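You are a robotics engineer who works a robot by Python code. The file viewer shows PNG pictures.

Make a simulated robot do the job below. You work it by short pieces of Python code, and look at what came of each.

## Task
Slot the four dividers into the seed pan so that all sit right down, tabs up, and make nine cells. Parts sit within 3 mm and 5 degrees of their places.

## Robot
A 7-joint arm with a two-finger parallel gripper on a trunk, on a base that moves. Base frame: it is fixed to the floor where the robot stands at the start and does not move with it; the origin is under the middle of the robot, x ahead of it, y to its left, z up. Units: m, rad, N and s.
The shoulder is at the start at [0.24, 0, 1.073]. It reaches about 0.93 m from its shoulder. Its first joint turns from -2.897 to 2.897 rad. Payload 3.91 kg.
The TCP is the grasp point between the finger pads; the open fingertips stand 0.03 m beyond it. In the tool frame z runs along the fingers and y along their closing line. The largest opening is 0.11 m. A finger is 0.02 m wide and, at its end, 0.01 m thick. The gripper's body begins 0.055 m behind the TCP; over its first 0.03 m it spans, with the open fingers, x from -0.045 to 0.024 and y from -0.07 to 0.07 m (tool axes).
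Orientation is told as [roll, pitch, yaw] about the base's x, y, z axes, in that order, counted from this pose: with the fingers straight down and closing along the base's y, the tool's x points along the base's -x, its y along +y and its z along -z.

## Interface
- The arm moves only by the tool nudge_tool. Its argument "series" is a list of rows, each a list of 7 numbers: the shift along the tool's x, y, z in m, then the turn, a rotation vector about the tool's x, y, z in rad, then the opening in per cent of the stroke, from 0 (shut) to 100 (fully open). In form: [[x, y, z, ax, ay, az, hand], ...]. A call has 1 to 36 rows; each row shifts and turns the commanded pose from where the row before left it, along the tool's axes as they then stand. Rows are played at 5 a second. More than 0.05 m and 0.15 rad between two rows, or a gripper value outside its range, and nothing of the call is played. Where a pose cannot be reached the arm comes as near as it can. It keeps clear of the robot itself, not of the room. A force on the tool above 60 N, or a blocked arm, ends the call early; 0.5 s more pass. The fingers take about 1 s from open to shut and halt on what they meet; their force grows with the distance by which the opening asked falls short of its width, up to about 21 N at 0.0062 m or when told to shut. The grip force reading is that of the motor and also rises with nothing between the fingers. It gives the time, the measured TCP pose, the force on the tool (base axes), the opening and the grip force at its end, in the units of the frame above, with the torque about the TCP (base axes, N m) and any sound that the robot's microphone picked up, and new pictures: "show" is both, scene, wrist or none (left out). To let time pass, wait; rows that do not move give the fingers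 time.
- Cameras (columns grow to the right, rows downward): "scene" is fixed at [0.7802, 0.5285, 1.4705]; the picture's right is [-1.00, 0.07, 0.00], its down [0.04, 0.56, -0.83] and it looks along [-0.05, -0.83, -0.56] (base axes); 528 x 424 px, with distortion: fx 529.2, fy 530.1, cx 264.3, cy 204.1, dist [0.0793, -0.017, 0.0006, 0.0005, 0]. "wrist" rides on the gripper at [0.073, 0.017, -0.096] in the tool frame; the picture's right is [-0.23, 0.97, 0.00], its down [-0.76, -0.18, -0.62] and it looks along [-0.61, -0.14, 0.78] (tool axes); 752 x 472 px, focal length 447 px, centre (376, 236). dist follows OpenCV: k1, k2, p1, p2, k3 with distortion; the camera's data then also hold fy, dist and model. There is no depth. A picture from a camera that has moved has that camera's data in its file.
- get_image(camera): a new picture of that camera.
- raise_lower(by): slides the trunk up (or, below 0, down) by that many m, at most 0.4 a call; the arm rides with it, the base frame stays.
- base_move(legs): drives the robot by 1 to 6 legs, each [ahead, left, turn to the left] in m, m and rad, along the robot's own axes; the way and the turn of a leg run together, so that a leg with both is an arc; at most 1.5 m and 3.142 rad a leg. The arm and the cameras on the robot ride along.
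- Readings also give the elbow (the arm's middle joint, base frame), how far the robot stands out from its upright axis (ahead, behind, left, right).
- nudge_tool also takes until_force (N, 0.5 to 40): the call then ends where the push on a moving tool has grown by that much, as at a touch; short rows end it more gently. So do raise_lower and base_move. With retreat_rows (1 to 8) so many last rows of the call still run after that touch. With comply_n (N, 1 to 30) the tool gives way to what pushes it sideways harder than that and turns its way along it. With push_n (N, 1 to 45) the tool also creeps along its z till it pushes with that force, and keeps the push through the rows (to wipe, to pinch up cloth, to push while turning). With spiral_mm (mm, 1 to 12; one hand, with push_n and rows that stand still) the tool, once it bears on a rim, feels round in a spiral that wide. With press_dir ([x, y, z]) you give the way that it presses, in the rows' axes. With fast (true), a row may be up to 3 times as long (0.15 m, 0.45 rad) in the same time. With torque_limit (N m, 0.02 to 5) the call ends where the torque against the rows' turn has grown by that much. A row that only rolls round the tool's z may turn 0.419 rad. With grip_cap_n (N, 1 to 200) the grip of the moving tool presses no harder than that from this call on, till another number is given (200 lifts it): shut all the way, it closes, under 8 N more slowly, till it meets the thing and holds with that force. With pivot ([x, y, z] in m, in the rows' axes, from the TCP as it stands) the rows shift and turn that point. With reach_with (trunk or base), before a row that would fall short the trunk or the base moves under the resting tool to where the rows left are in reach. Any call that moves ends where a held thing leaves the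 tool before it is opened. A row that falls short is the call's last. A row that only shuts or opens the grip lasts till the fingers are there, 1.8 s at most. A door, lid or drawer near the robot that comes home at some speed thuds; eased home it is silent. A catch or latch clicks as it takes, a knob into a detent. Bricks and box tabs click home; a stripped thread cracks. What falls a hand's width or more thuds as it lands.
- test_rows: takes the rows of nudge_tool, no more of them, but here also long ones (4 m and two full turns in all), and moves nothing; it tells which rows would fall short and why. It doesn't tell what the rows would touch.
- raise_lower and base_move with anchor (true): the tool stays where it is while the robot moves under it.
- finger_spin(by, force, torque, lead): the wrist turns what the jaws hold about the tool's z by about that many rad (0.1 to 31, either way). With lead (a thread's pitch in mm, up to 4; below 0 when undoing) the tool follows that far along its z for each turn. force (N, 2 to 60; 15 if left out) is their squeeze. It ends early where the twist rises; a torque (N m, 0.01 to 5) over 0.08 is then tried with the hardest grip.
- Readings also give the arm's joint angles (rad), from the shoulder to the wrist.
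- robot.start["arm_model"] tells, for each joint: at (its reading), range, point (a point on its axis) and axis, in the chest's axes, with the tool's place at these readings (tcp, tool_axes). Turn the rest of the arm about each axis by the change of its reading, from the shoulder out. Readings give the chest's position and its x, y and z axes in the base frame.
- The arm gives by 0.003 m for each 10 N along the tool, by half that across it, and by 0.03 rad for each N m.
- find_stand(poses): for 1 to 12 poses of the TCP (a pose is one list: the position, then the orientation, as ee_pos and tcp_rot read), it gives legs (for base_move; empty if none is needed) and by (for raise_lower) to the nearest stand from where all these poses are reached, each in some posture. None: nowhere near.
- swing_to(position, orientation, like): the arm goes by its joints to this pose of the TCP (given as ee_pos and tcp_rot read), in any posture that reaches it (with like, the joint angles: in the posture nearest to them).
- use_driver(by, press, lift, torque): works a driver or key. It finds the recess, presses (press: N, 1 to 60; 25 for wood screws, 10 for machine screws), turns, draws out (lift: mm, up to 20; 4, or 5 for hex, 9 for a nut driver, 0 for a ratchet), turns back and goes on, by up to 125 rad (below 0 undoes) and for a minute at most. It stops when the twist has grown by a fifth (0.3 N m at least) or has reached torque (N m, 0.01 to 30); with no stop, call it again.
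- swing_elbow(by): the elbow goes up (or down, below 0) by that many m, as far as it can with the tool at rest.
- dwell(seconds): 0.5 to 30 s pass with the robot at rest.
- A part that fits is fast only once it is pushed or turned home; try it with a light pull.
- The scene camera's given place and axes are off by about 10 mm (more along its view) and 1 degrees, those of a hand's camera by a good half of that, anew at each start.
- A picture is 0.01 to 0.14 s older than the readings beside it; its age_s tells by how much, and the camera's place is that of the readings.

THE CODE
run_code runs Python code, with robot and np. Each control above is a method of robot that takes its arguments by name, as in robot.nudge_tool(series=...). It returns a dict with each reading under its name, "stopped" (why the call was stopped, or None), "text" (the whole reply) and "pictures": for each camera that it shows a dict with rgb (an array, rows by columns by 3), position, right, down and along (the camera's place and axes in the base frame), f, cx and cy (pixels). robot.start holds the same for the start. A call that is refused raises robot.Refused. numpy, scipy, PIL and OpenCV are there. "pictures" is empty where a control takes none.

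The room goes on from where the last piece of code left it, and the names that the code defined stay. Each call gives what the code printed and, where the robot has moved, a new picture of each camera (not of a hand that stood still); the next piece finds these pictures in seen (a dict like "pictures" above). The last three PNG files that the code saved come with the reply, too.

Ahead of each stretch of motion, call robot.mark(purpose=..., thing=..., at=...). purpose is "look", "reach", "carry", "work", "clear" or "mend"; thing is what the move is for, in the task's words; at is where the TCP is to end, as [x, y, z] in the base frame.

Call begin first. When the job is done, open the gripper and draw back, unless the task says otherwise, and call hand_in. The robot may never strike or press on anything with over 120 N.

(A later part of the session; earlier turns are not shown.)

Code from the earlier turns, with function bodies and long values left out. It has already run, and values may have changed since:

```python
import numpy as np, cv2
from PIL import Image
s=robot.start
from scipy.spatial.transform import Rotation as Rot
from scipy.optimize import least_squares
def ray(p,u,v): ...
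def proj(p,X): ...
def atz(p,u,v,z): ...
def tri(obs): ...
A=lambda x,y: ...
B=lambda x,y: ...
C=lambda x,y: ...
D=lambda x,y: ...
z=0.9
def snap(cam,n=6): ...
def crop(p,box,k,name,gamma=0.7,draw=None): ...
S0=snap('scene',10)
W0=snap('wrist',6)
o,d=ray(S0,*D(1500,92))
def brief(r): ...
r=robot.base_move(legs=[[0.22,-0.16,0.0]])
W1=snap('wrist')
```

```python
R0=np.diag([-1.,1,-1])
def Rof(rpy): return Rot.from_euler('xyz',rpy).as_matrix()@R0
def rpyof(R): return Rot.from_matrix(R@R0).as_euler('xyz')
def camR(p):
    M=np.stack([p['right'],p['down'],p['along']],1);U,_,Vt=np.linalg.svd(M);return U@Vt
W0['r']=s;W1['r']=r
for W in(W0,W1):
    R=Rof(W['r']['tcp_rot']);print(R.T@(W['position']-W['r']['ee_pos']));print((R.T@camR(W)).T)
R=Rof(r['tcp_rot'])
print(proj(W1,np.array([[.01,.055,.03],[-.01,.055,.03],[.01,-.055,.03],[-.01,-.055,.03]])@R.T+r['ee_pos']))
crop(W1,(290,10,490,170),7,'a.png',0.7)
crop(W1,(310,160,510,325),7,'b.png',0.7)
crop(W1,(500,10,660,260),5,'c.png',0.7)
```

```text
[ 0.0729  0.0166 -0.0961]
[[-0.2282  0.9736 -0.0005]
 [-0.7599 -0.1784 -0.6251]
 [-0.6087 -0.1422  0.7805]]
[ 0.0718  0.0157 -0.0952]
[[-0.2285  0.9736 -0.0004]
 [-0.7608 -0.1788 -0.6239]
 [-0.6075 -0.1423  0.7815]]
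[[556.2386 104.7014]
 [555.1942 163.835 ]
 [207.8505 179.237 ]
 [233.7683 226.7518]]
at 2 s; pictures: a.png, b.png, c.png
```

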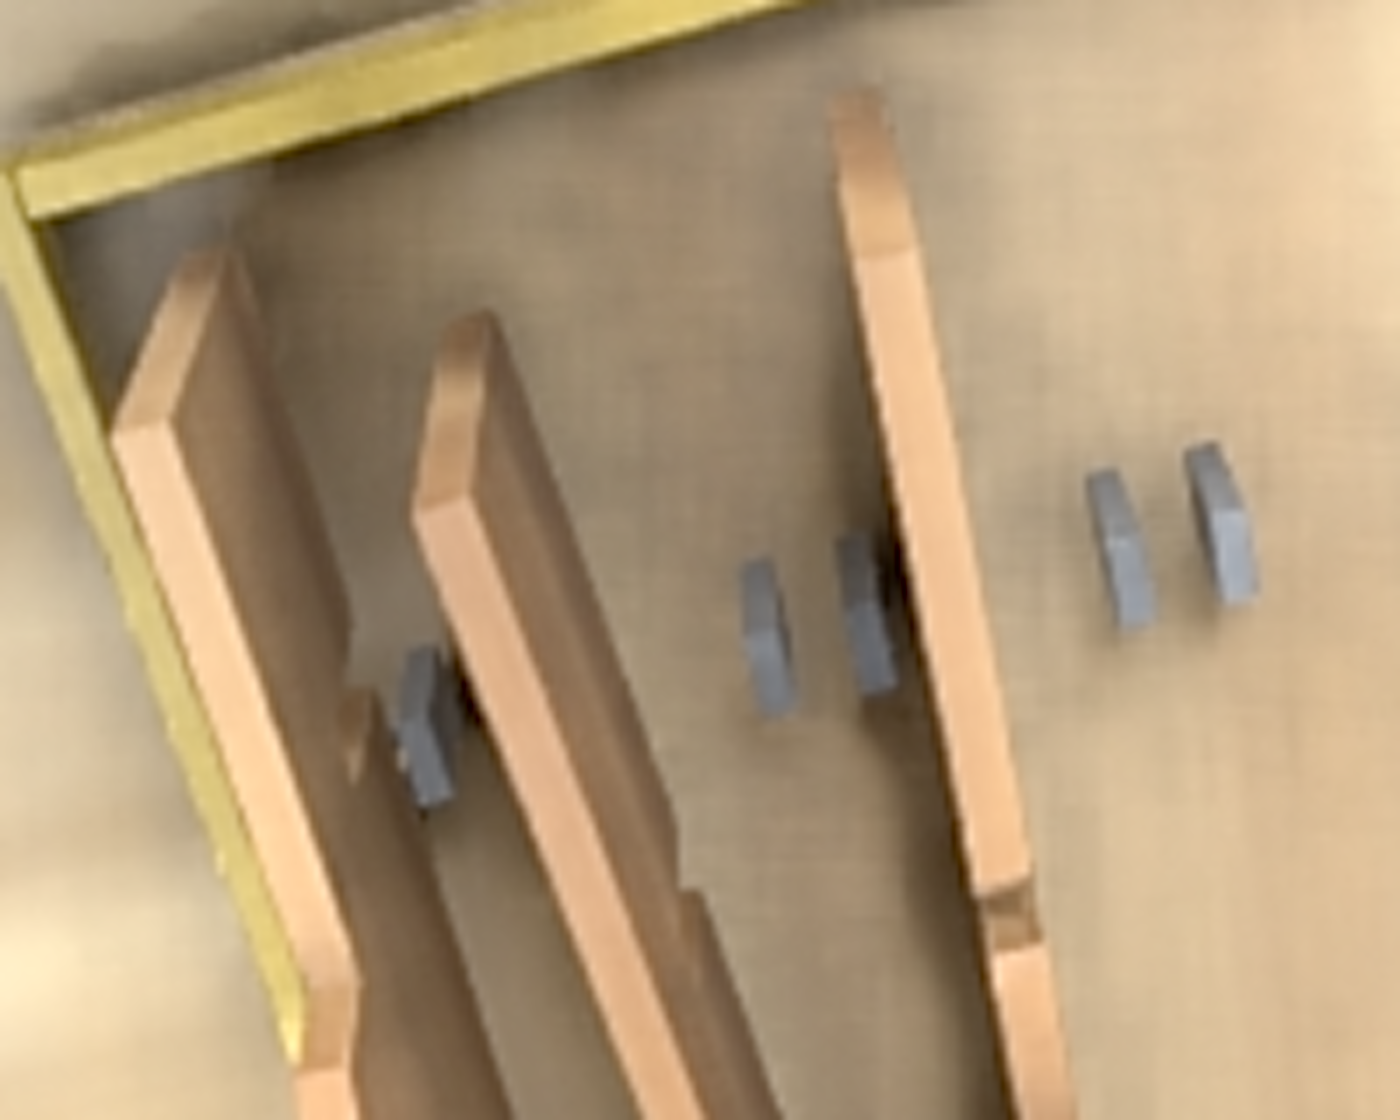

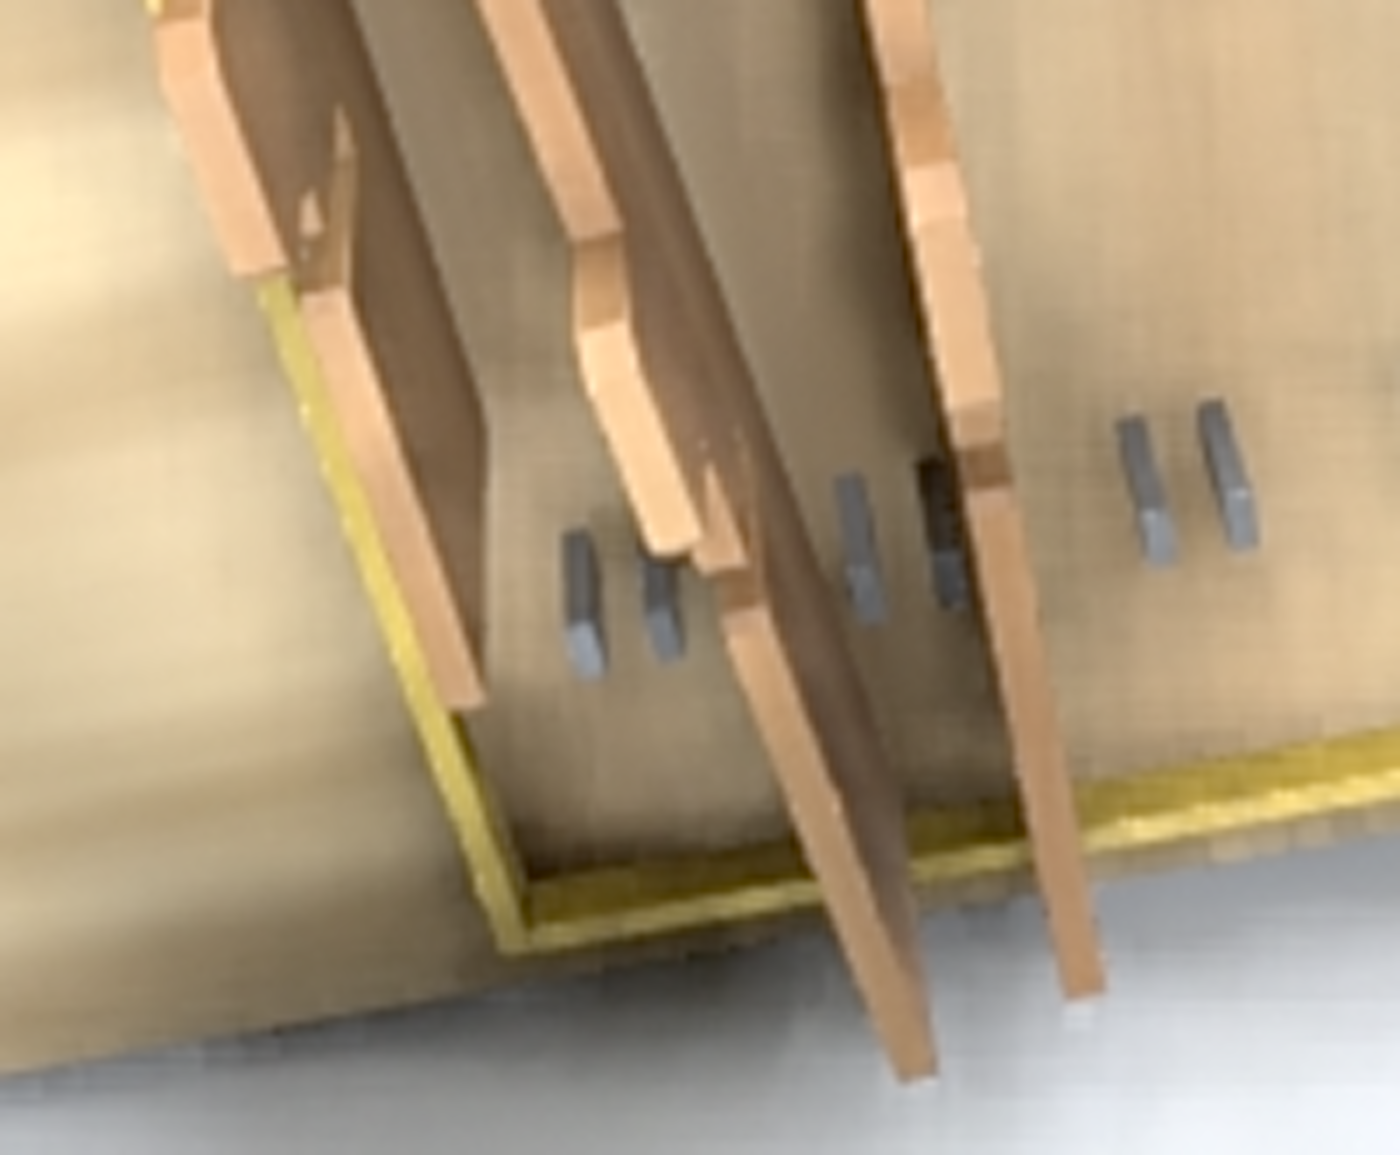

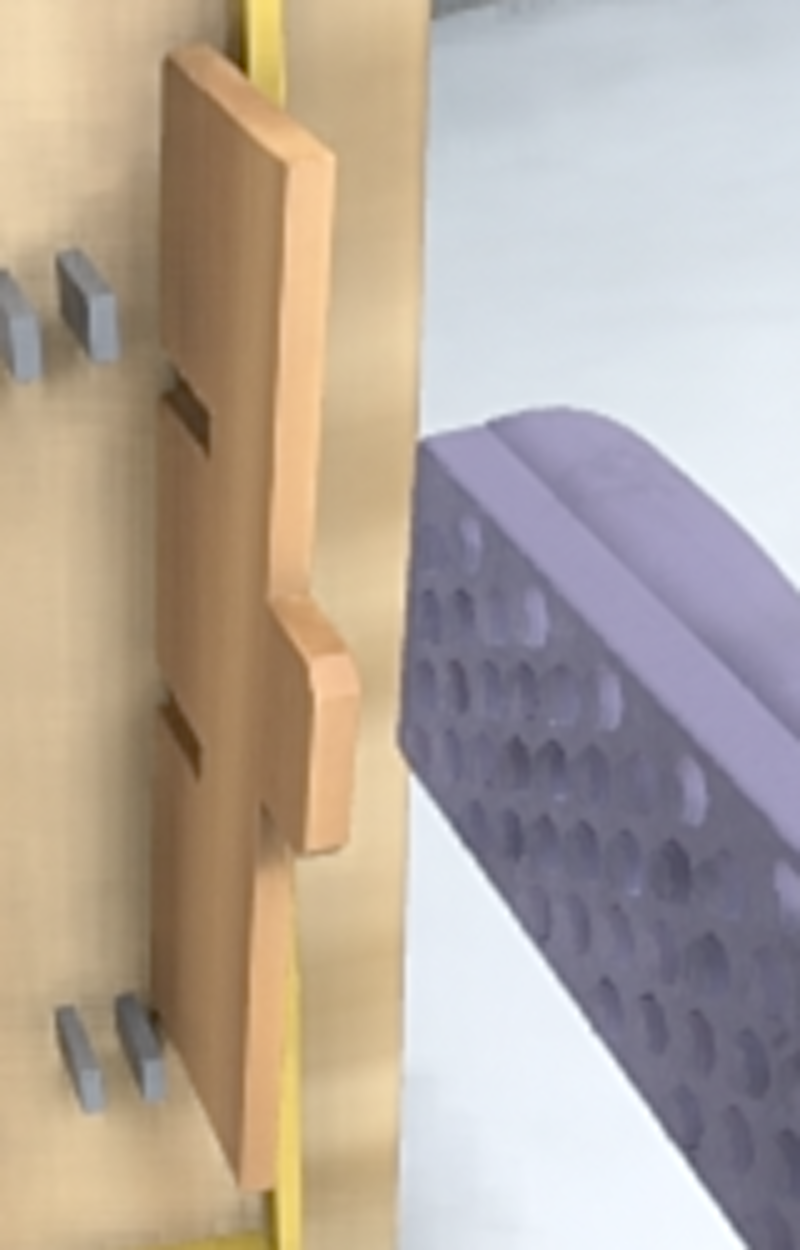

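```python
def un(o,k): return lambda x,y:np.array([o[0]+(x+.5)/k-.5,o[1]+(y+.5)/k-.5])
P={};PR={}   # parameters and priors
def par(n,v,sig=None):
    P[n]=float(v)
    if sig: PR[n]=(float(v),sig)
for i in range(3):
    par(f'wc{i}',0,.004);par(f'wc{i+3}',0,.008);par(f'sc{i}',0,.012);par(f'sc{i+3}',0,.015)
par('wf',0,.003);par('sf',0,.005)
views={}
def addview(n,p,kind,sp=.0005,sr=.001):
    p['kind']=kind;views[n]=p
    if kind=='w':
        for i in range(6): par(f'{n}_{i}',0,sp if i<3 else sr)
def vec(P,pre,n=6): return np.array([P[f'{pre}{i}'] for i in range(n)])
def cam(n,P):
    p=views[n];R=camR(p);t=np.array(p['position'],float)
    if p['kind']=='w':
        e=vec(P,n+'_');t=t+e[:3];R=Rot.from_rotvec(e[3:]).as_matrix()@R;c=vec(P,'wc');k=1+P['wf']
    else: c=vec(P,'sc');k=1+P['sf']
    t=t+R@c[:3];R=R@Rot.from_rotvec(c[3:]).as_matrix()
    q=dict(position=t,right=R[:,0],down=R[:,1],along=R[:,2],f=p['f']*k,fy=p.get('fy',p['f'])*k,cx=p['cx']-.5,cy=p['cy']-.5)
    if 'dist' in p:q['dist']=p['dist']
    return q
addview('S0',S0,'s');addview('W0',W0,'w',.001,.002);addview('W1',W1,'w')
for n,v in dict(z0=.838,H=.06,T=.006,LL=.241,LS=.17,La=.0687,Lb=.148,Sa=.047,Sb=.1035,Lt=.109,St=.075,tw=.032,th=.02,sw=.008).items(): par(n,v,.02)
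for d,(x,y,a) in dict(d1=(.788,-.113,.02),d2=(.8,-.087,.1),d3=(.787,-.04,.02),d4=(.804,.05,-.02)).items():
    par(d+'x',x,.1);par(d+'y',y,.1);par(d+'a',a,1)
KIND=dict(d1='S',d2='L',d3='L',d4='S');UP=dict(d1=(0,1),d2=(0,1),d3=(1,1),d4=(0,0))
def Rz(a): return np.array([[np.cos(a),-np.sin(a),0],[np.sin(a),np.cos(a),0],[0,0,1]])
def dpose(d,P): return Rz(P[d+'a']),np.array([P[d+'x'],P[d+'y'],P['z0']])
def dcorner(d,e,v,w):
    def f(P):
        R,t=dpose(d,P);return R@np.array([e*P['L'+KIND[d]],v*P['T']/2,w*P['H']])+t
    return f
pts=[]
def pair(vn,U,d,e,w,a,b):
    if a:pts.append((vn,dcorner(d,e,-1,w),U(*a)))
    if b:pts.append((vn,dcorner(d,e,1,w),U(*b)))
U=un((290,10),7)
pair('W1',U,'d1',0,1,(113,432),(172,422));pair('W1',U,'d1',0,0,(180,257),(230,245))
pair('W1',U,'d2',0,1,(414,511),(470,498));pair('W1',U,'d2',0,0,(440,322),(490,310))
pair('W1',U,'d3',0,1,(856,256),(918,245));pair('W1',U,'d3',0,0,(830,100),(880,88))
U=un((310,160),7)
pair('W1',U,'d1',1,1,(445,712),(486,705));pair('W1',U,'d2',1,1,(898,1083),(938,1075));pair('W1',U,'d3',1,1,(1065,1000),(1106,993))
U=un((500,10),5)
pair('W1',U,'d4',0,1,(288,168),(335,157));pair('W1',U,'d4',0,0,(165,55),(205,43));pair('W1',U,'d4',1,1,(240,1190),(274,1187))
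U=un((205,235),6)
pair('W0',U,'d1',0,1,(90,518),(118,512));pair('W0',U,'d1',0,0,(182,272),(207,266))
pair('W0',U,'d2',0,1,(260,546),(293,541));pair('W0',U,'d2',0,0,(333,302),(362,297))
pair('W0',U,'d3',0,1,(484,456),(520,450));pair('W0',U,'d3',0,0,(540,214),(570,209))
pair('W0',U,'d4',0,1,(1040,458),(1078,452));pair('W0',U,'d4',0,0,(1045,208),(1073,203))
U=un((50,255),7)
for d,e,w,q in [('d1',0,1,(1283,160)),('d1',1,1,(521,215)),('d2',0,1,(1228,238)),('d2',1,1,(87,387)),('d3',0,1,(1292,383)),('d3',1,1,(115,472)),('d3',0,0,(1295,573)),('d3',1,0,(172,664)),('d4',0,1,(1210,730)),('d4',1,1,(298,772)),('d4',1,0,(350,970))]: pair('S0',U,d,e,w,None,q)
def solve(resf,free,loss='linear'):
    def F(x):
        Q=dict(P);Q.update(zip(free,x))
        return np.concatenate([resf(Q),[(Q[n]-PR[n][0])/PR[n][1] for n in free if n in PR]])
    o=least_squares(F,[P[n] for n in free],x_scale=1e-3,method='lm' if loss=='linear' else 'trf',loss=loss,max_nfev=None)
    P.update(zip(free,map(float,o.x)))
    cov=np.linalg.pinv(o.jac.T@o.jac)
    return dict(zip(free,np.sqrt(np.diag(cov)))),cov
def ptres(Q):
    cs={n:cam(n,Q) for n in {p[0] for p in pts}}
    return np.concatenate([(proj(cs[v],f(Q))[0]-uv)/.5 for v,f,uv in pts])
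sd,_=solve(ptres,list(P))
print(np.std(ptres(P))*.5)
def show(sd,names=None): print('  '.join(f'{n}={P[n]:.4f}({sd[n]*1e3:.1f})' for n in (names or sd) if n in sd))
show(sd)
```

```text
0.2740444084537881
wc0=-0.0007(3.8)  wc3=0.0032(2.5)  sc0=0.0069(5.6)  sc3=-0.0058(5.1)  wc1=-0.0003(3.8)  wc4=-0.0033(3.2)  sc1=-0.0051(5.4)  sc4=0.0133(5.9)  wc2=0.0021(3.8)  wc5=-0.0088(3.6)  sc2=-0.0122(6.0)  sc5=0.0049(3.6)  wf=-0.0007(2.7)  sf=-0.0025(4.8)  W0_0=0.0002(1.0)  W0_1=0.0001(0.9)  W0_2=0.0002(0.8)  W0_3=-0.0016(1.7)  W0_4=-0.0007(1.8)  W0_5=0.0006(1.7)  W1_0=-0.0000(0.5)  W1_1=-0.0000(0.5)  W1_2=-0.0001(0.5)  W1_3=0.0003(1.0)  W1_4=0.0003(1.0)  W1_5=-0.0001(1.0)  z0=0.8529(4.3)  H=0.0581(0.4)  T=0.0056(0.1)  LL=0.2394(1.5)  LS=0.1698(1.1)  La=0.0687(20.0)  Lb=0.1480(20.0)  Sa=0.0470(20.0)  Sb=0.1035(20.0)  Lt=0.1090(20.0)  St=0.0750(20.0)  tw=0.0320(20.0)  th=0.0200(20.0)  sw=0.0080(20.0)  d1x=0.7707(4.0)  d1y=-0.0985(4.0)  d1a=0.0253(4.9)  d2x=0.7838(4.0)  d2y=-0.0733(4.0)  d2a=0.1027(4.7)  d3x=0.7710(4.0)  d3y=-0.0284(3.9)  d3a=0.0170(4.6)  d4x=0.7895(4.0)  d4y=0.0602(3.9)  d4a=-0.0314(4.9)
at 2 s; pictures: none, as the robot has not moved
```

```python
from scipy.interpolate import PchipInterpolator
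def rows_from(p,R,poses):
    rows=[]
    for q,Rq,g in poses:
        rows.append([*map(float,R.T@(q-p)),*map(float,Rot.from_matrix(R.T@Rq).as_rotvec()),float(np.clip(g,0,100))]);p,R=q,Rq
    return rows
def path(start,wps,v=0.15,w=0.5,nmin=2):
    # start, waypoints: [x,y,z,roll,pitch,yaw,hand]; smooth curve with eased speed
    X=np.array([start]+list(wps),float)
    dX=np.diff(X,axis=0)
    seg=np.maximum(np.maximum(np.linalg.norm(dX[:,:3],axis=1)/v,np.linalg.norm(dX[:,3:6],axis=1)/w),1e-3)
    T=np.r_[0,np.cumsum(seg)];f=PchipInterpolator(T,X)
    n=max(nmin,int(np.ceil(T[-1]/.2))+2 if T[-1]>.3 else nmin)
    wt=np.minimum(1,np.minimum(np.arange(n)+.8,n-np.arange(n)-.2)/2.5);tt=np.cumsum(wt)/wt.sum()*T[-1]
    return f(np.minimum(tt,T[-1]))
def mkrows(start,Y): return rows_from(np.array(start[:3]),Rof(start[3:6]),[(y[:3],Rof(y[3:6]),y[6]) for y in Y])
LOG=[]
def go(wps,v=.15,w=.5,nmin=2,test=False,**kw):
    global CMD,r
    Y=path(CMD,wps,v,w,nmin);rows=mkrows(CMD,Y)
    if test: print(len(rows),robot.test_rows(series=rows)['text']);return
    r=robot.nudge_tool(series=rows,**kw);LOG.append(r);brief(r)
    CMD=np.array(Y[-1]) if not r['stopped'] else np.r_[r['ee_pos'],r['tcp_rot'],Y[-1][6]]
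    print('meas-cmd',np.r_[r['ee_pos'],r['tcp_rot']]-CMD[:6])
    return r
def look(n,scene=False,k=5):
    W=snap('wrist',k);W['r']=r;W['cmd']=CMD.copy();addview(n,W,'w')
    R=Rof(r['tcp_rot']);print(n,R.T@(W['position']-r['ee_pos']),Rot.from_matrix(R.T@camR(W)).as_rotvec())
    if 'wrist' in r['pictures']: print(' in reply',r['pictures']['wrist']['position']-W['position'],r['pictures']['wrist']['along']-W['along'])
    if scene: W['scene']=snap('scene',8)
    return W
CMD=np.array([0.7587,-0.048,1.1108,-0.0005,0.0005,-0.006,100])
robot.mark(purpose='reach',thing='long divider with both slots up',at=[0.80,-0.038,1.03])
go([[0.80,-0.038,1.03,0,0,0.008,55]],show='wrist')
W2=look('W2',True)
crop(W2,(0,0,752,472),2,'a.png',0.7)
```

```text
{'stopped': None, 'clock': 3.9, 'ee_pos': [0.8024, -0.0398, 1.0314], 'tcp_rot': [-0.002, -0.003, 0.008], 'wrist_force': [-0.2, 0.0, 1.1], 'moment': [0.03, -0.03, 0.0], 'opening': 0.0598, 'gripper_force': 0.1, 'joint angles': [0.787, 1.812, -1.218, 2.161, -1.175, 1.721, -1.707], 'elbow': [0.7221, -0.3859, 1.1721], 'robot x, y, heading': [0.2173, -0.1633, -0.011], 'chest position': [0.3566, -0.1617, 1.0709]}
{"joints allow a turn about the tool's z of": [4.887, -1.396]}
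meas-cmd [ 0.0024 -0.0018  0.0014 -0.002  -0.003   0.    ]
W2 [ 0.0729  0.0185 -0.0967] [-0.4754 -0.6051  1.7248]
 in reply [0. 0. 0.] [0. 0. 0.]
at 4 s; pictures: scene, wrist, a.png
```

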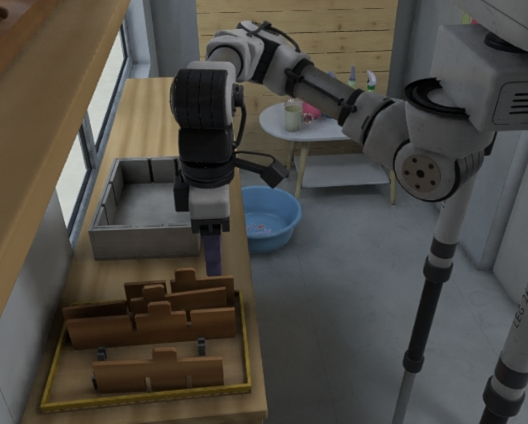

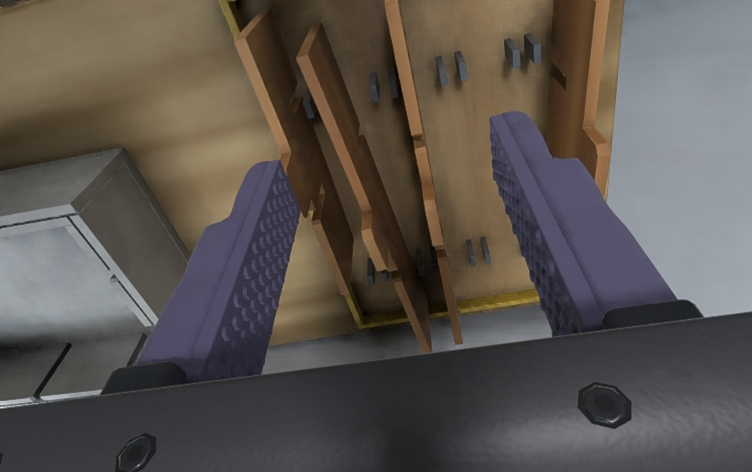

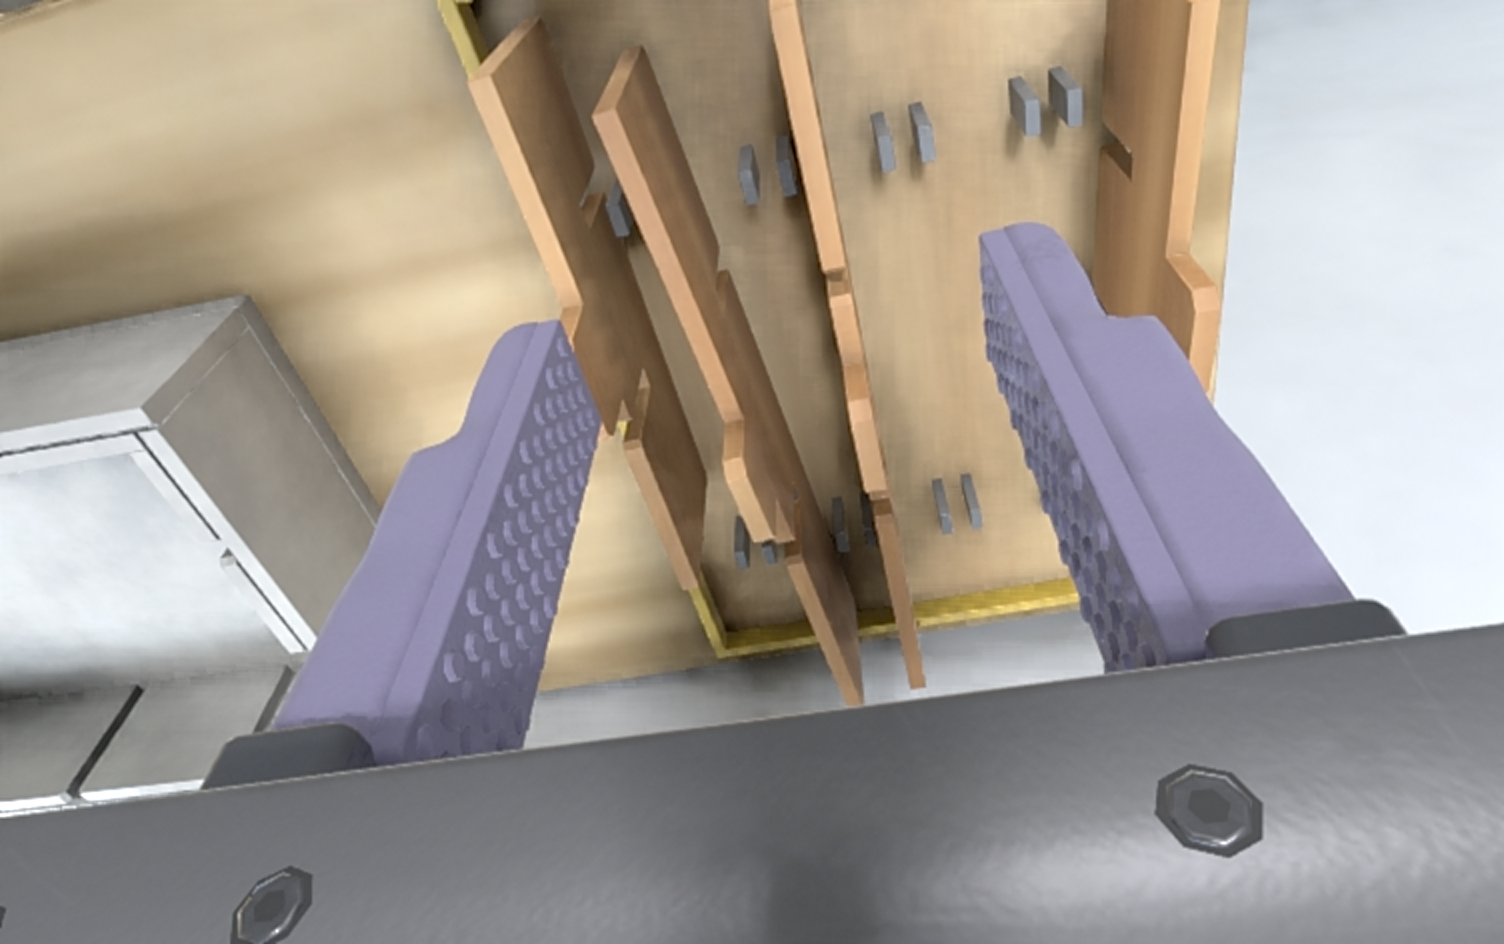

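```python
def tiles(items,half=20,k=10,name='a.png',cols=4,gamma=.7):
    T=[]
    for p,(u,v) in items:
        im=cv2.copyMakeBorder(p['avg'],half,half,half,half,cv2.BORDER_REPLICATE)[v:v+2*half,u:u+2*half]
        im=cv2.resize(im,None,fx=k,fy=k,interpolation=cv2.INTER_CUBIC);im=np.clip(im/np.percentile(im,99.8),0,1)**gamma*255
        im=im.astype(np.uint8);im[0]=0;im[:,0]=0;T.append(im)
    while len(T)%cols:T.append(T[0]*0)
    Image.fromarray(np.vstack([np.hstack(T[i:i+cols]) for i in range(0,len(T),cols)])).save(name)
    S=2*half*k
    def back(x,y):
        i=int(y//S)*cols+int(x//S);u,v=items[i][1]
        return np.array([u-half+(x%S+.5)/k-.5,v-half+(y%S+.5)/k-.5])
    return back
FB=tiles([(W1,(203,176)),(W1,(228,224)),(W0,(583,98)),(W0,(580,158)),(W2,(280,161)),(W2,(300,211)),(W2,(490,118)),(W2,(494,175))],half=18)
```

```text
at 4 s; pictures: a.png
```

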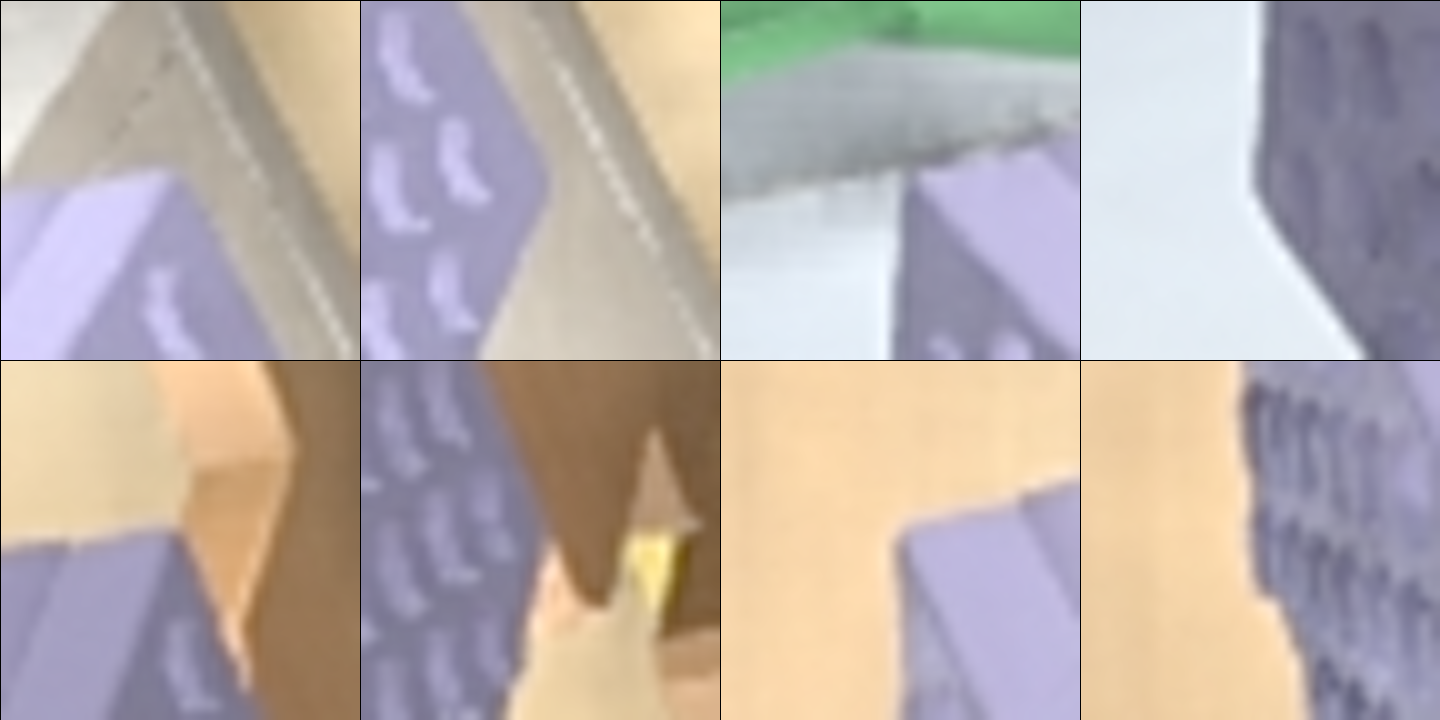

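```python
TC_t=np.array([0.0727,0.01705,-0.0960])
a_=np.arctan2(.2283,.9736);b_=np.arctan2(.6245,.7810)
rad_=np.array([np.cos(a_),np.sin(a_),0]);al_=-np.sin(b_)*rad_+[0,0,np.cos(b_)];ri_=np.array([-np.sin(a_),np.cos(a_),0])
TC_R=np.stack([ri_,np.cross(al_,ri_),al_],1);print(Rot.from_matrix(TC_R).as_rotvec())
def camtool(Q):
    c=vec(Q,'wc');R=TC_R@Rot.from_rotvec(c[3:]).as_matrix()
    return dict(position=TC_t+TC_R@c[:3],right=R[:,0],down=R[:,1],along=R[:,2],f=446.8*(1+Q['wf']),cx=375.5,cy=235.5)
def toolpose(n,Q,raw=False):
    p=views[n];R=camR(p);t=np.array(p['position'],float)
    if not raw:
        e=vec(Q,n+'_');t=t+e[:3];R=Rot.from_rotvec(e[3:]).as_matrix()@R
    Rt=R@TC_R.T;return Rt,t-Rt@TC_t
AM=s['arm_model']
def fk(r):
    R=np.eye(3);t=np.zeros(3)
    for q,q0,pt,ax in zip(r['joint angles'],AM['at'],AM['point'],AM['axis']):
        ax=np.array(ax)/np.linalg.norm(ax);Ri=Rot.from_rotvec(ax*(q-q0)).as_matrix();ti=pt-Ri@pt
        t=R@ti+t;R=R@Ri
    Cx=np.array(r['chest axes']).T
    return Cx@(R@AM['tcp']+t)+r['chest position'],rpyof(Cx@R@np.array(AM['tool_axes']).T)
def cmp(n):
    Rt,t=toolpose(n,P,True);r=views[n]['r']
    print(n,'cam',t,rpyof(Rt),'\n   read',np.array(r['ee_pos']),r['tcp_rot'],'\n   fk',*fk(r),'\n   cmd',views[n].get('cmd'))
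for n in('W0','W1','W2'):cmp(n)
par('fg',.0005,.001);par('fz',.03,.001);par('fw',.01,.0005)
fpts=[(.1098,-1,1,FB(178,167)),(.1098,-1,-1,FB(551,185)),(.1098,1,1,FB(905,173)),(.1098,1,-1,FB(1251,187)),(.0598,-1,1,FB(176,526)),(.0598,-1,-1,FB(545,535)),(.0598,1,1,FB(897,528))]
def fres(Q):
    X=[[sx*Q['fw'],sy*(o/2+Q['fg']),Q['fz']] for o,sy,sx,_ in fpts]
    return ((proj(camtool(Q),X)-[f[3] for f in fpts])/.6).ravel()
sd,_=solve(lambda Q:np.r_[ptres(Q),fres(Q)],list(P))
print(fres(P)*.6);show(sd)
```

```text
[-0.4792 -0.6046  1.7242]
W0 cam [0.5417 0.1143 1.1115] [0.0003 0.0001 0.0001] 
   read [0.5418 0.1147 1.1113] [0.0, 0.001, 0.0] 
   fk [0.5414 0.1148 1.112 ] [0.0001 0.0009 0.    ] 
   cmd None
W1 cam [ 0.7589 -0.0489  1.1104] [-0.0005  0.0006 -0.0062] 
   read [ 0.7581 -0.0476  1.1112] [-0.001, 0.0, -0.006] 
   fk [ 0.7592 -0.049   1.11  ] [ 0.0001  0.0011 -0.0057] 
   cmd None
W2 cam [ 0.802  -0.0386  1.0319] [-0.0041 -0.0007  0.0069] 
   read [ 0.8024 -0.0398  1.0314] [-0.002, -0.003, 0.008] 
   fk [ 0.8022 -0.0398  1.0299] [-0.0043 -0.0035  0.0061] 
   cmd [ 0.8   -0.038  1.03   0.     0.     0.008 55.   ]
[ 0.0173  0.4803  0.0492 -0.4593 -0.3608  0.0018  0.2127  0.2505  0.0342
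 -0.1495 -0.0367  0.2844  0.0981 -0.3848]
wc0=-0.0031(0.4)  wc3=0.0029(2.5)  sc0=0.0028(4.2)  sc3=-0.0062(5.1)  wc1=0.0011(0.7)  wc4=-0.0022(2.3)  sc1=-0.0029(4.3)  sc4=0.0111(5.1)  wc2=0.0099(1.1)  wc5=-0.0104(1.3)  sc2=-0.0074(5.0)  sc5=0.0040(2.7)  wf=-0.0004(2.7)  sf=-0.0019(4.7)  W0_0=0.0000(0.9)  W0_1=-0.0001(0.9)  W0_2=0.0002(0.8)  W0_3=-0.0017(1.7)  W0_4=-0.0004(1.7)  W0_5=0.0002(1.5)  W1_0=0.0000(0.5)  W1_1=0.0000(0.5)  W1_2=-0.0001(0.5)  W1_3=0.0004(0.9)  W1_4=0.0002(1.0)  W1_5=-0.0000(1.0)  z0=0.8475(2.3)  H=0.0581(0.4)  T=0.0056(0.1)  LL=0.2396(1.5)  LS=0.1700(1.1)  La=0.0687(20.0)  Lb=0.1480(20.0)  Sa=0.0470(20.0)  Sb=0.1035(20.0)  Lt=0.1090(20.0)  St=0.0750(20.0)  tw=0.0320(20.0)  th=0.0200(20.0)  sw=0.0080(20.0)  d1x=0.7763(1.0)  d1y=-0.1021(0.9)  d1a=0.0271(2.8)  d2x=0.7893(1.1)  d2y=-0.0768(0.8)  d2a=0.1046(2.5)  d3x=0.7765(1.0)  d3y=-0.0319(0.7)  d3a=0.0189(2.4)  d4x=0.7948(1.1)  d4y=0.0567(0.8)  d4a=-0.0293(2.8)  W2_0=0.0000(0.5)  W2_1=0.0000(0.5)  W2_2=0.0000(0.5)  W2_3=0.0000(1.0)  W2_4=0.0000(1.0)  W2_5=0.0000(1.0)  fg=0.0012(0.2)  fz=0.0296(1.0)  fw=0.0096(0.1)
at 4 s; pictures: none, as the robot has not moved
```

```python
from scipy.ndimage import map_coordinates,gaussian_filter
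from scipy.spatial import cKDTree
PR['wc2']=(0,.008)
par('tc',.004,.003);par('sd',.03,.005)
def divmodel(d,Q):
    k=KIND[d];L=Q['L'+k];H=Q['H'];T=Q['T']/2;sl=[Q[k+'a'],Q[k+'b']];w=Q['sw']/2;c=Q[k+'t'];tw=Q['tw']/2;th=Q['th'];ch=Q['tc'];dp=Q['sd']
    o=[(0,0)]
    for u,up in zip(sl,UP[d]):
        if not up:o+=[(u-w,0),(u-w,dp),(u+w,dp),(u+w,0)]
    o+=[(L,0),(L,H)]
    if UP[d][1]:u=sl[1];o+=[(u+w,H),(u+w,H-dp),(u-w,H-dp),(u-w,H)]
    o+=[(c+tw,H),(c+tw,H+th-ch),(c+tw-ch,H+th),(c-tw+ch,H+th),(c-tw,H+th-ch),(c-tw,H)]
    if UP[d][0]:u=sl[0];o+=[(u+w,H),(u+w,H-dp),(u-w,H-dp),(u-w,H)]
    o+=[(0,H)]
    o=np.array(o);n=len(o);a=np.c_[o[:,0],-T*np.ones(n),o[:,1]];b=a*[1,-1,1]
    seg=np.concatenate([np.stack([a,np.roll(a,-1,0)],1),np.stack([b,np.roll(b,-1,0)],1),np.stack([a,b],1)])
    bx=[(0,sl[0]-w,0,H),(sl[0]+w,sl[1]-w,0,H),(sl[1]+w,L,0,H),(c-tw,c+tw,H-.001,H+th-ch),(c-tw+ch,c+tw-ch,H,H+th),(c-tw+ch/2,c+tw-ch/2,H,H+th-ch/2)]
    for u,up in zip(sl,UP[d]):bx.append((u-w-.001,u+w+.001,0,H-dp) if up else (u-w-.001,u+w+.001,dp,H))
    return seg,np.array([[[x0,-T,z0],[x1,T,z1]] for x0,x1,z0,z1 in bx])
MODEL={d:(lambda Q,d=d:divmodel(d,Q)) for d in KIND}
RACK={d:(lambda Q,n=None,d=d:dpose(d,Q)) for d in KIND}
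def wmask(p):
    im=gaussian_filter(p['avg'],(1,1,0));R_,G_,B_=im[...,0],im[...,1],im[...,2]
    m=((B_>1.13*G_)&(R_>0.99*G_)&(B_>R_)).astype(np.uint8)
    m=cv2.morphologyEx(m,cv2.MORPH_OPEN,np.ones((3,3)))
    vv,uu=np.mgrid[:472,:752];line=408-uu*(408-312)/752
    m2=cv2.dilate(m,np.ones((61,31)))&(vv>line-28)
    return cv2.dilate((m|m2|(vv>line-2)).astype(np.uint8),np.ones((11,11)))>0
EO={}
def vissamples(n,step=4):
    p=views[n];c=cam(n,P);out=[];objs={o:(MODEL[o](P),f(P,n)) for o,f in p['objs'].items()}
    h,w=p['avg'].shape[:2]
    if 'mask' not in p:p['mask']=wmask(p) if p['kind']=='w' else np.zeros((h,w),bool)
    for o,((seg,bx),(R,t)) in objs.items():
        S=seg@R.T+t;I=[];TT=[]
        for i,(a,b) in enumerate(S):
            za,zb=(a-c['position'])@c['along'],(b-c['position'])@c['along']
            if min(za,zb)<.01:continue
            l=np.linalg.norm(np.diff(proj(c,[a,b]),axis=0));m=min(max(1,int(l/step)),1500);u=(np.arange(m)+.5)/m
            I+=[i]*m;TT+=list(u*za/(u*za+(1-u)*zb))
        if not I:continue
        I=np.array(I);TT=np.array(TT);dS=S[I,1]-S[I,0];X=S[I,0]+TT[:,None]*dS;uv=proj(c,X)
        Xc=X-c['position'];ok=(uv[:,0]>4)&(uv[:,0]<w-5)&(uv[:,1]>4)&(uv[:,1]<h-5)&(Xc@c['along']>.6*np.linalg.norm(Xc,axis=1))
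        ok[ok]=~p['mask'][uv[ok,1].astype(int),uv[ok,0].astype(int)]
        for o2,((_,b2),(R2,t2)) in objs.items():
            O=(c['position']-t2)@R2;Dv=(X-t2)@R2-O;Dv[np.abs(Dv)<1e-12]=1e-12
            for lo,hi in b2:
                t1=(lo+2e-5-O)/Dv;t2_=(hi-2e-5-O)/Dv
                tn=np.minimum(t1,t2_).max(1);tf=np.maximum(t1,t2_).min(1);ok&=~((tn<tf)&(tn<1)&(tf>0))
        tg=proj(c,X+dS/np.linalg.norm(dS,axis=1)[:,None]*1e-4)-uv;tg/=np.linalg.norm(tg,axis=1)[:,None]
        out.append((o,I[ok],TT[ok],uv[ok],tg[ok]))
    return out
def measure(n,rng=3,sep=3,thr=2.0,only=None):
    p=views[n];im=np.sqrt(p['avg']/255)*255;res=[]
    dn=vissamples(n,1);alluv=np.concatenate([x[3] for x in dn]);alltg=np.concatenate([x[4] for x in dn]);tree=cKDTree(alluv)
    ss=np.arange(-rng-1,rng+1.01,.25)
    for o,I,TT,uv,tg in vissamples(n):
        if not len(I) or (only and o not in only):continue
        nr=np.c_[-tg[:,1],tg[:,0]]
        G=uv[:,None,None]+ss[None,:,None,None]*nr[:,None,None]+np.arange(-1.5,1.6,1)[None,None,:,None]*tg[:,None,None]
        pr=np.stack([map_coordinates(im[...,k],[G[...,1],G[...,0]],order=3,mode='nearest').mean(2) for k in range(3)],-1)
        g=np.linalg.norm(pr[:,4:]-pr[:,:-4],axis=2)/1.73;sg=ss[2:-2];keep=[];tar=[]
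        for j in range(len(I)):
            nb=np.array(tree.query_ball_point(uv[j],2*rng+1),int);dd=(alluv[nb]-uv[j])@nr[j];al=np.abs((alluv[nb]-uv[j])@tg[j]);pa=np.abs(alltg[nb]@tg[j])
            dd=dd[(np.abs(dd)>.25)&(al<2)&(pa>.5)]
            if len(dd) and np.abs(dd).min()<sep:continue
            lo=max([-rng]+list(dd[dd<0]/2));hi=min([rng]+list(dd[dd>0]/2))
            pk=[k for k in range(1,len(sg)-1) if g[j,k]>=g[j,k-1] and g[j,k]>g[j,k+1] and g[j,k]>thr and lo<=sg[k]<=hi]
            if not pk:continue
            k=max(pk,key=lambda k:g[j,k]);a,b,c_=g[j,k-1:k+2]
            keep.append(j);tar.append(uv[j]+nr[j]*(sg[k]+.125*(a-c_)/(a-2*b+c_)))
        if keep:res.append([o,I[keep],TT[keep],np.array(tar),nr[keep],np.ones(len(keep))])
    EO[n]=res
def eres(Q,names,raw=False):
    out=[];M={}
    for n in names:
        c=cam(n,Q)
        for o,I,TT,tar,nr,wt in EO[n]:
            if o not in M:M[o]=MODEL[o](Q)[0]
            S=M[o];R,t=views[n]['objs'][o](Q,n);X=(S[I,0]+TT[:,None]*(S[I,1]-S[I,0]))@R.T+t
            e=((proj(c,X)-tar)*nr).sum(1);out.append(e if raw else e*wt)
    return out if raw else np.concatenate(out)
def reweight(names,c=.6):
    es=iter(eres(P,names,True))
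    for n in names:
        for ob in EO[n]:
            e=next(es);cnt=np.bincount(ob[1])[ob[1]]
            ob[5]=1/np.sqrt(1+(e/c)**2)/np.sqrt(.3**2+cnt*.2**2)
def efit(names,free,extra=lambda Q:[],rngs=(4,2.5,1.5),only=None):
    for rg in rngs:
        for n in names:measure(n,rg,only=only)
        for c in(rg/2,.5):
            reweight(names,c);sd,cov=solve(lambda Q:np.r_[eres(Q,names),extra(Q)],free)
    for n in names:
        e=np.concatenate(eres(P,[n],True));print(n,len(e),round(float(np.median(np.abs(e))),3),end='; ')
    print();return sd
def overlay(n,box,k,name,gamma=.7):
    crop(views[n],box,k,name,gamma);im=np.array(Image.open(name))
    for o,I,TT,uv,tg in vissamples(n,max(.7,5/k)):
        for q in((uv-box[:2]+.5)*k-.5):cv2.circle(im,tuple(int(x) for x in np.round(q)),1,(255,0,0) if o=='pan' else (0,90,255),-1)
    Image.fromarray(im).save(name)
def fuse(n,sp=.0005,sr=.001):
    p=views[n];Rt,t=toolpose(n,P,True);r=p['r'];f=fk(r)
    tm=.42*t+.42*np.array(r['ee_pos'])+.16*f[0];rm=.38*rpyof(Rt)+.38*np.array(r['tcp_rot'])+.24*f[1];Rm=Rof(rm)
    e=np.r_[tm+Rm@TC_t-p['position'],Rot.from_matrix(Rm@Rt.T).as_rotvec()]
    for i in range(6):par(f'{n}_{i}',e[i],sp if i<3 else sr)
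for n in('S0','W0','W1','W2'):views[n]['objs']=dict(RACK)
for n in('W0','W1','W2'):fuse(n)
import time;t0=time.time()
sd=efit(['S0','W0','W1','W2'],list(P),lambda Q:np.r_[ptres(Q)*.5,fres(Q)]);show(sd);print(time.time()-t0)
overlay('W2',(220,0,640,360),3,'a.png');overlay('S0',(50,255,250,405),7,'b.png',.6);overlay('W1',(290,10,590,325),4,'c.png')
```

```text
S0 233 0.179; W0 227 0.14; W1 688 0.13; W2 717 0.135; 
wc0=-0.0028(0.2)  wc3=0.0020(1.3)  sc0=0.0072(2.5)  sc3=-0.0061(2.6)  wc1=0.0007(0.6)  wc4=-0.0042(1.1)  sc1=-0.0029(2.2)  sc4=0.0053(2.9)  wc2=0.0105(1.1)  wc5=-0.0115(1.1)  sc2=-0.0087(3.8)  sc5=0.0028(2.0)  wf=-0.0014(2.0)  sf=-0.0009(4.5)  W0_0=0.0003(0.5)  W0_1=0.0005(0.4)  W0_2=0.0000(0.4)  W0_3=-0.0006(0.9)  W0_4=0.0001(0.9)  W0_5=-0.0002(0.8)  W1_0=-0.0002(0.4)  W1_1=0.0003(0.4)  W1_2=0.0008(0.3)  W1_3=0.0002(0.8)  W1_4=-0.0002(0.8)  W1_5=0.0008(0.7)  z0=0.8459(1.5)  H=0.0589(0.2)  T=0.0060(0.0)  LL=0.2406(0.8)  LS=0.1708(0.5)  La=0.0674(0.2)  Lb=0.1472(0.5)  Sa=0.0472(0.2)  Sb=0.1031(0.3)  Lt=0.1085(0.3)  St=0.0754(0.2)  tw=0.0314(0.2)  th=0.0220(0.1)  sw=0.0072(0.1)  d1x=0.7766(0.6)  d1y=-0.1027(0.5)  d1a=0.0274(1.7)  d2x=0.7899(0.6)  d2y=-0.0772(0.4)  d2a=0.1061(1.6)  d3x=0.7770(0.6)  d3y=-0.0323(0.4)  d3a=0.0206(1.6)  d4x=0.7950(0.6)  d4y=0.0568(0.4)  d4a=-0.0273(1.7)  W2_0=-0.0004(0.4)  W2_1=-0.0007(0.4)  W2_2=-0.0012(0.4)  W2_3=0.0006(0.8)  W2_4=-0.0010(0.8)  W2_5=0.0002(0.7)  fg=0.0011(0.3)  fz=0.0300(1.0)  fw=0.0096(0.1)  tc=0.0041(0.1)  sd=0.0296(0.2)
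7.325885057449341
at 4 s; pictures: a.png, b.png, c.png
```

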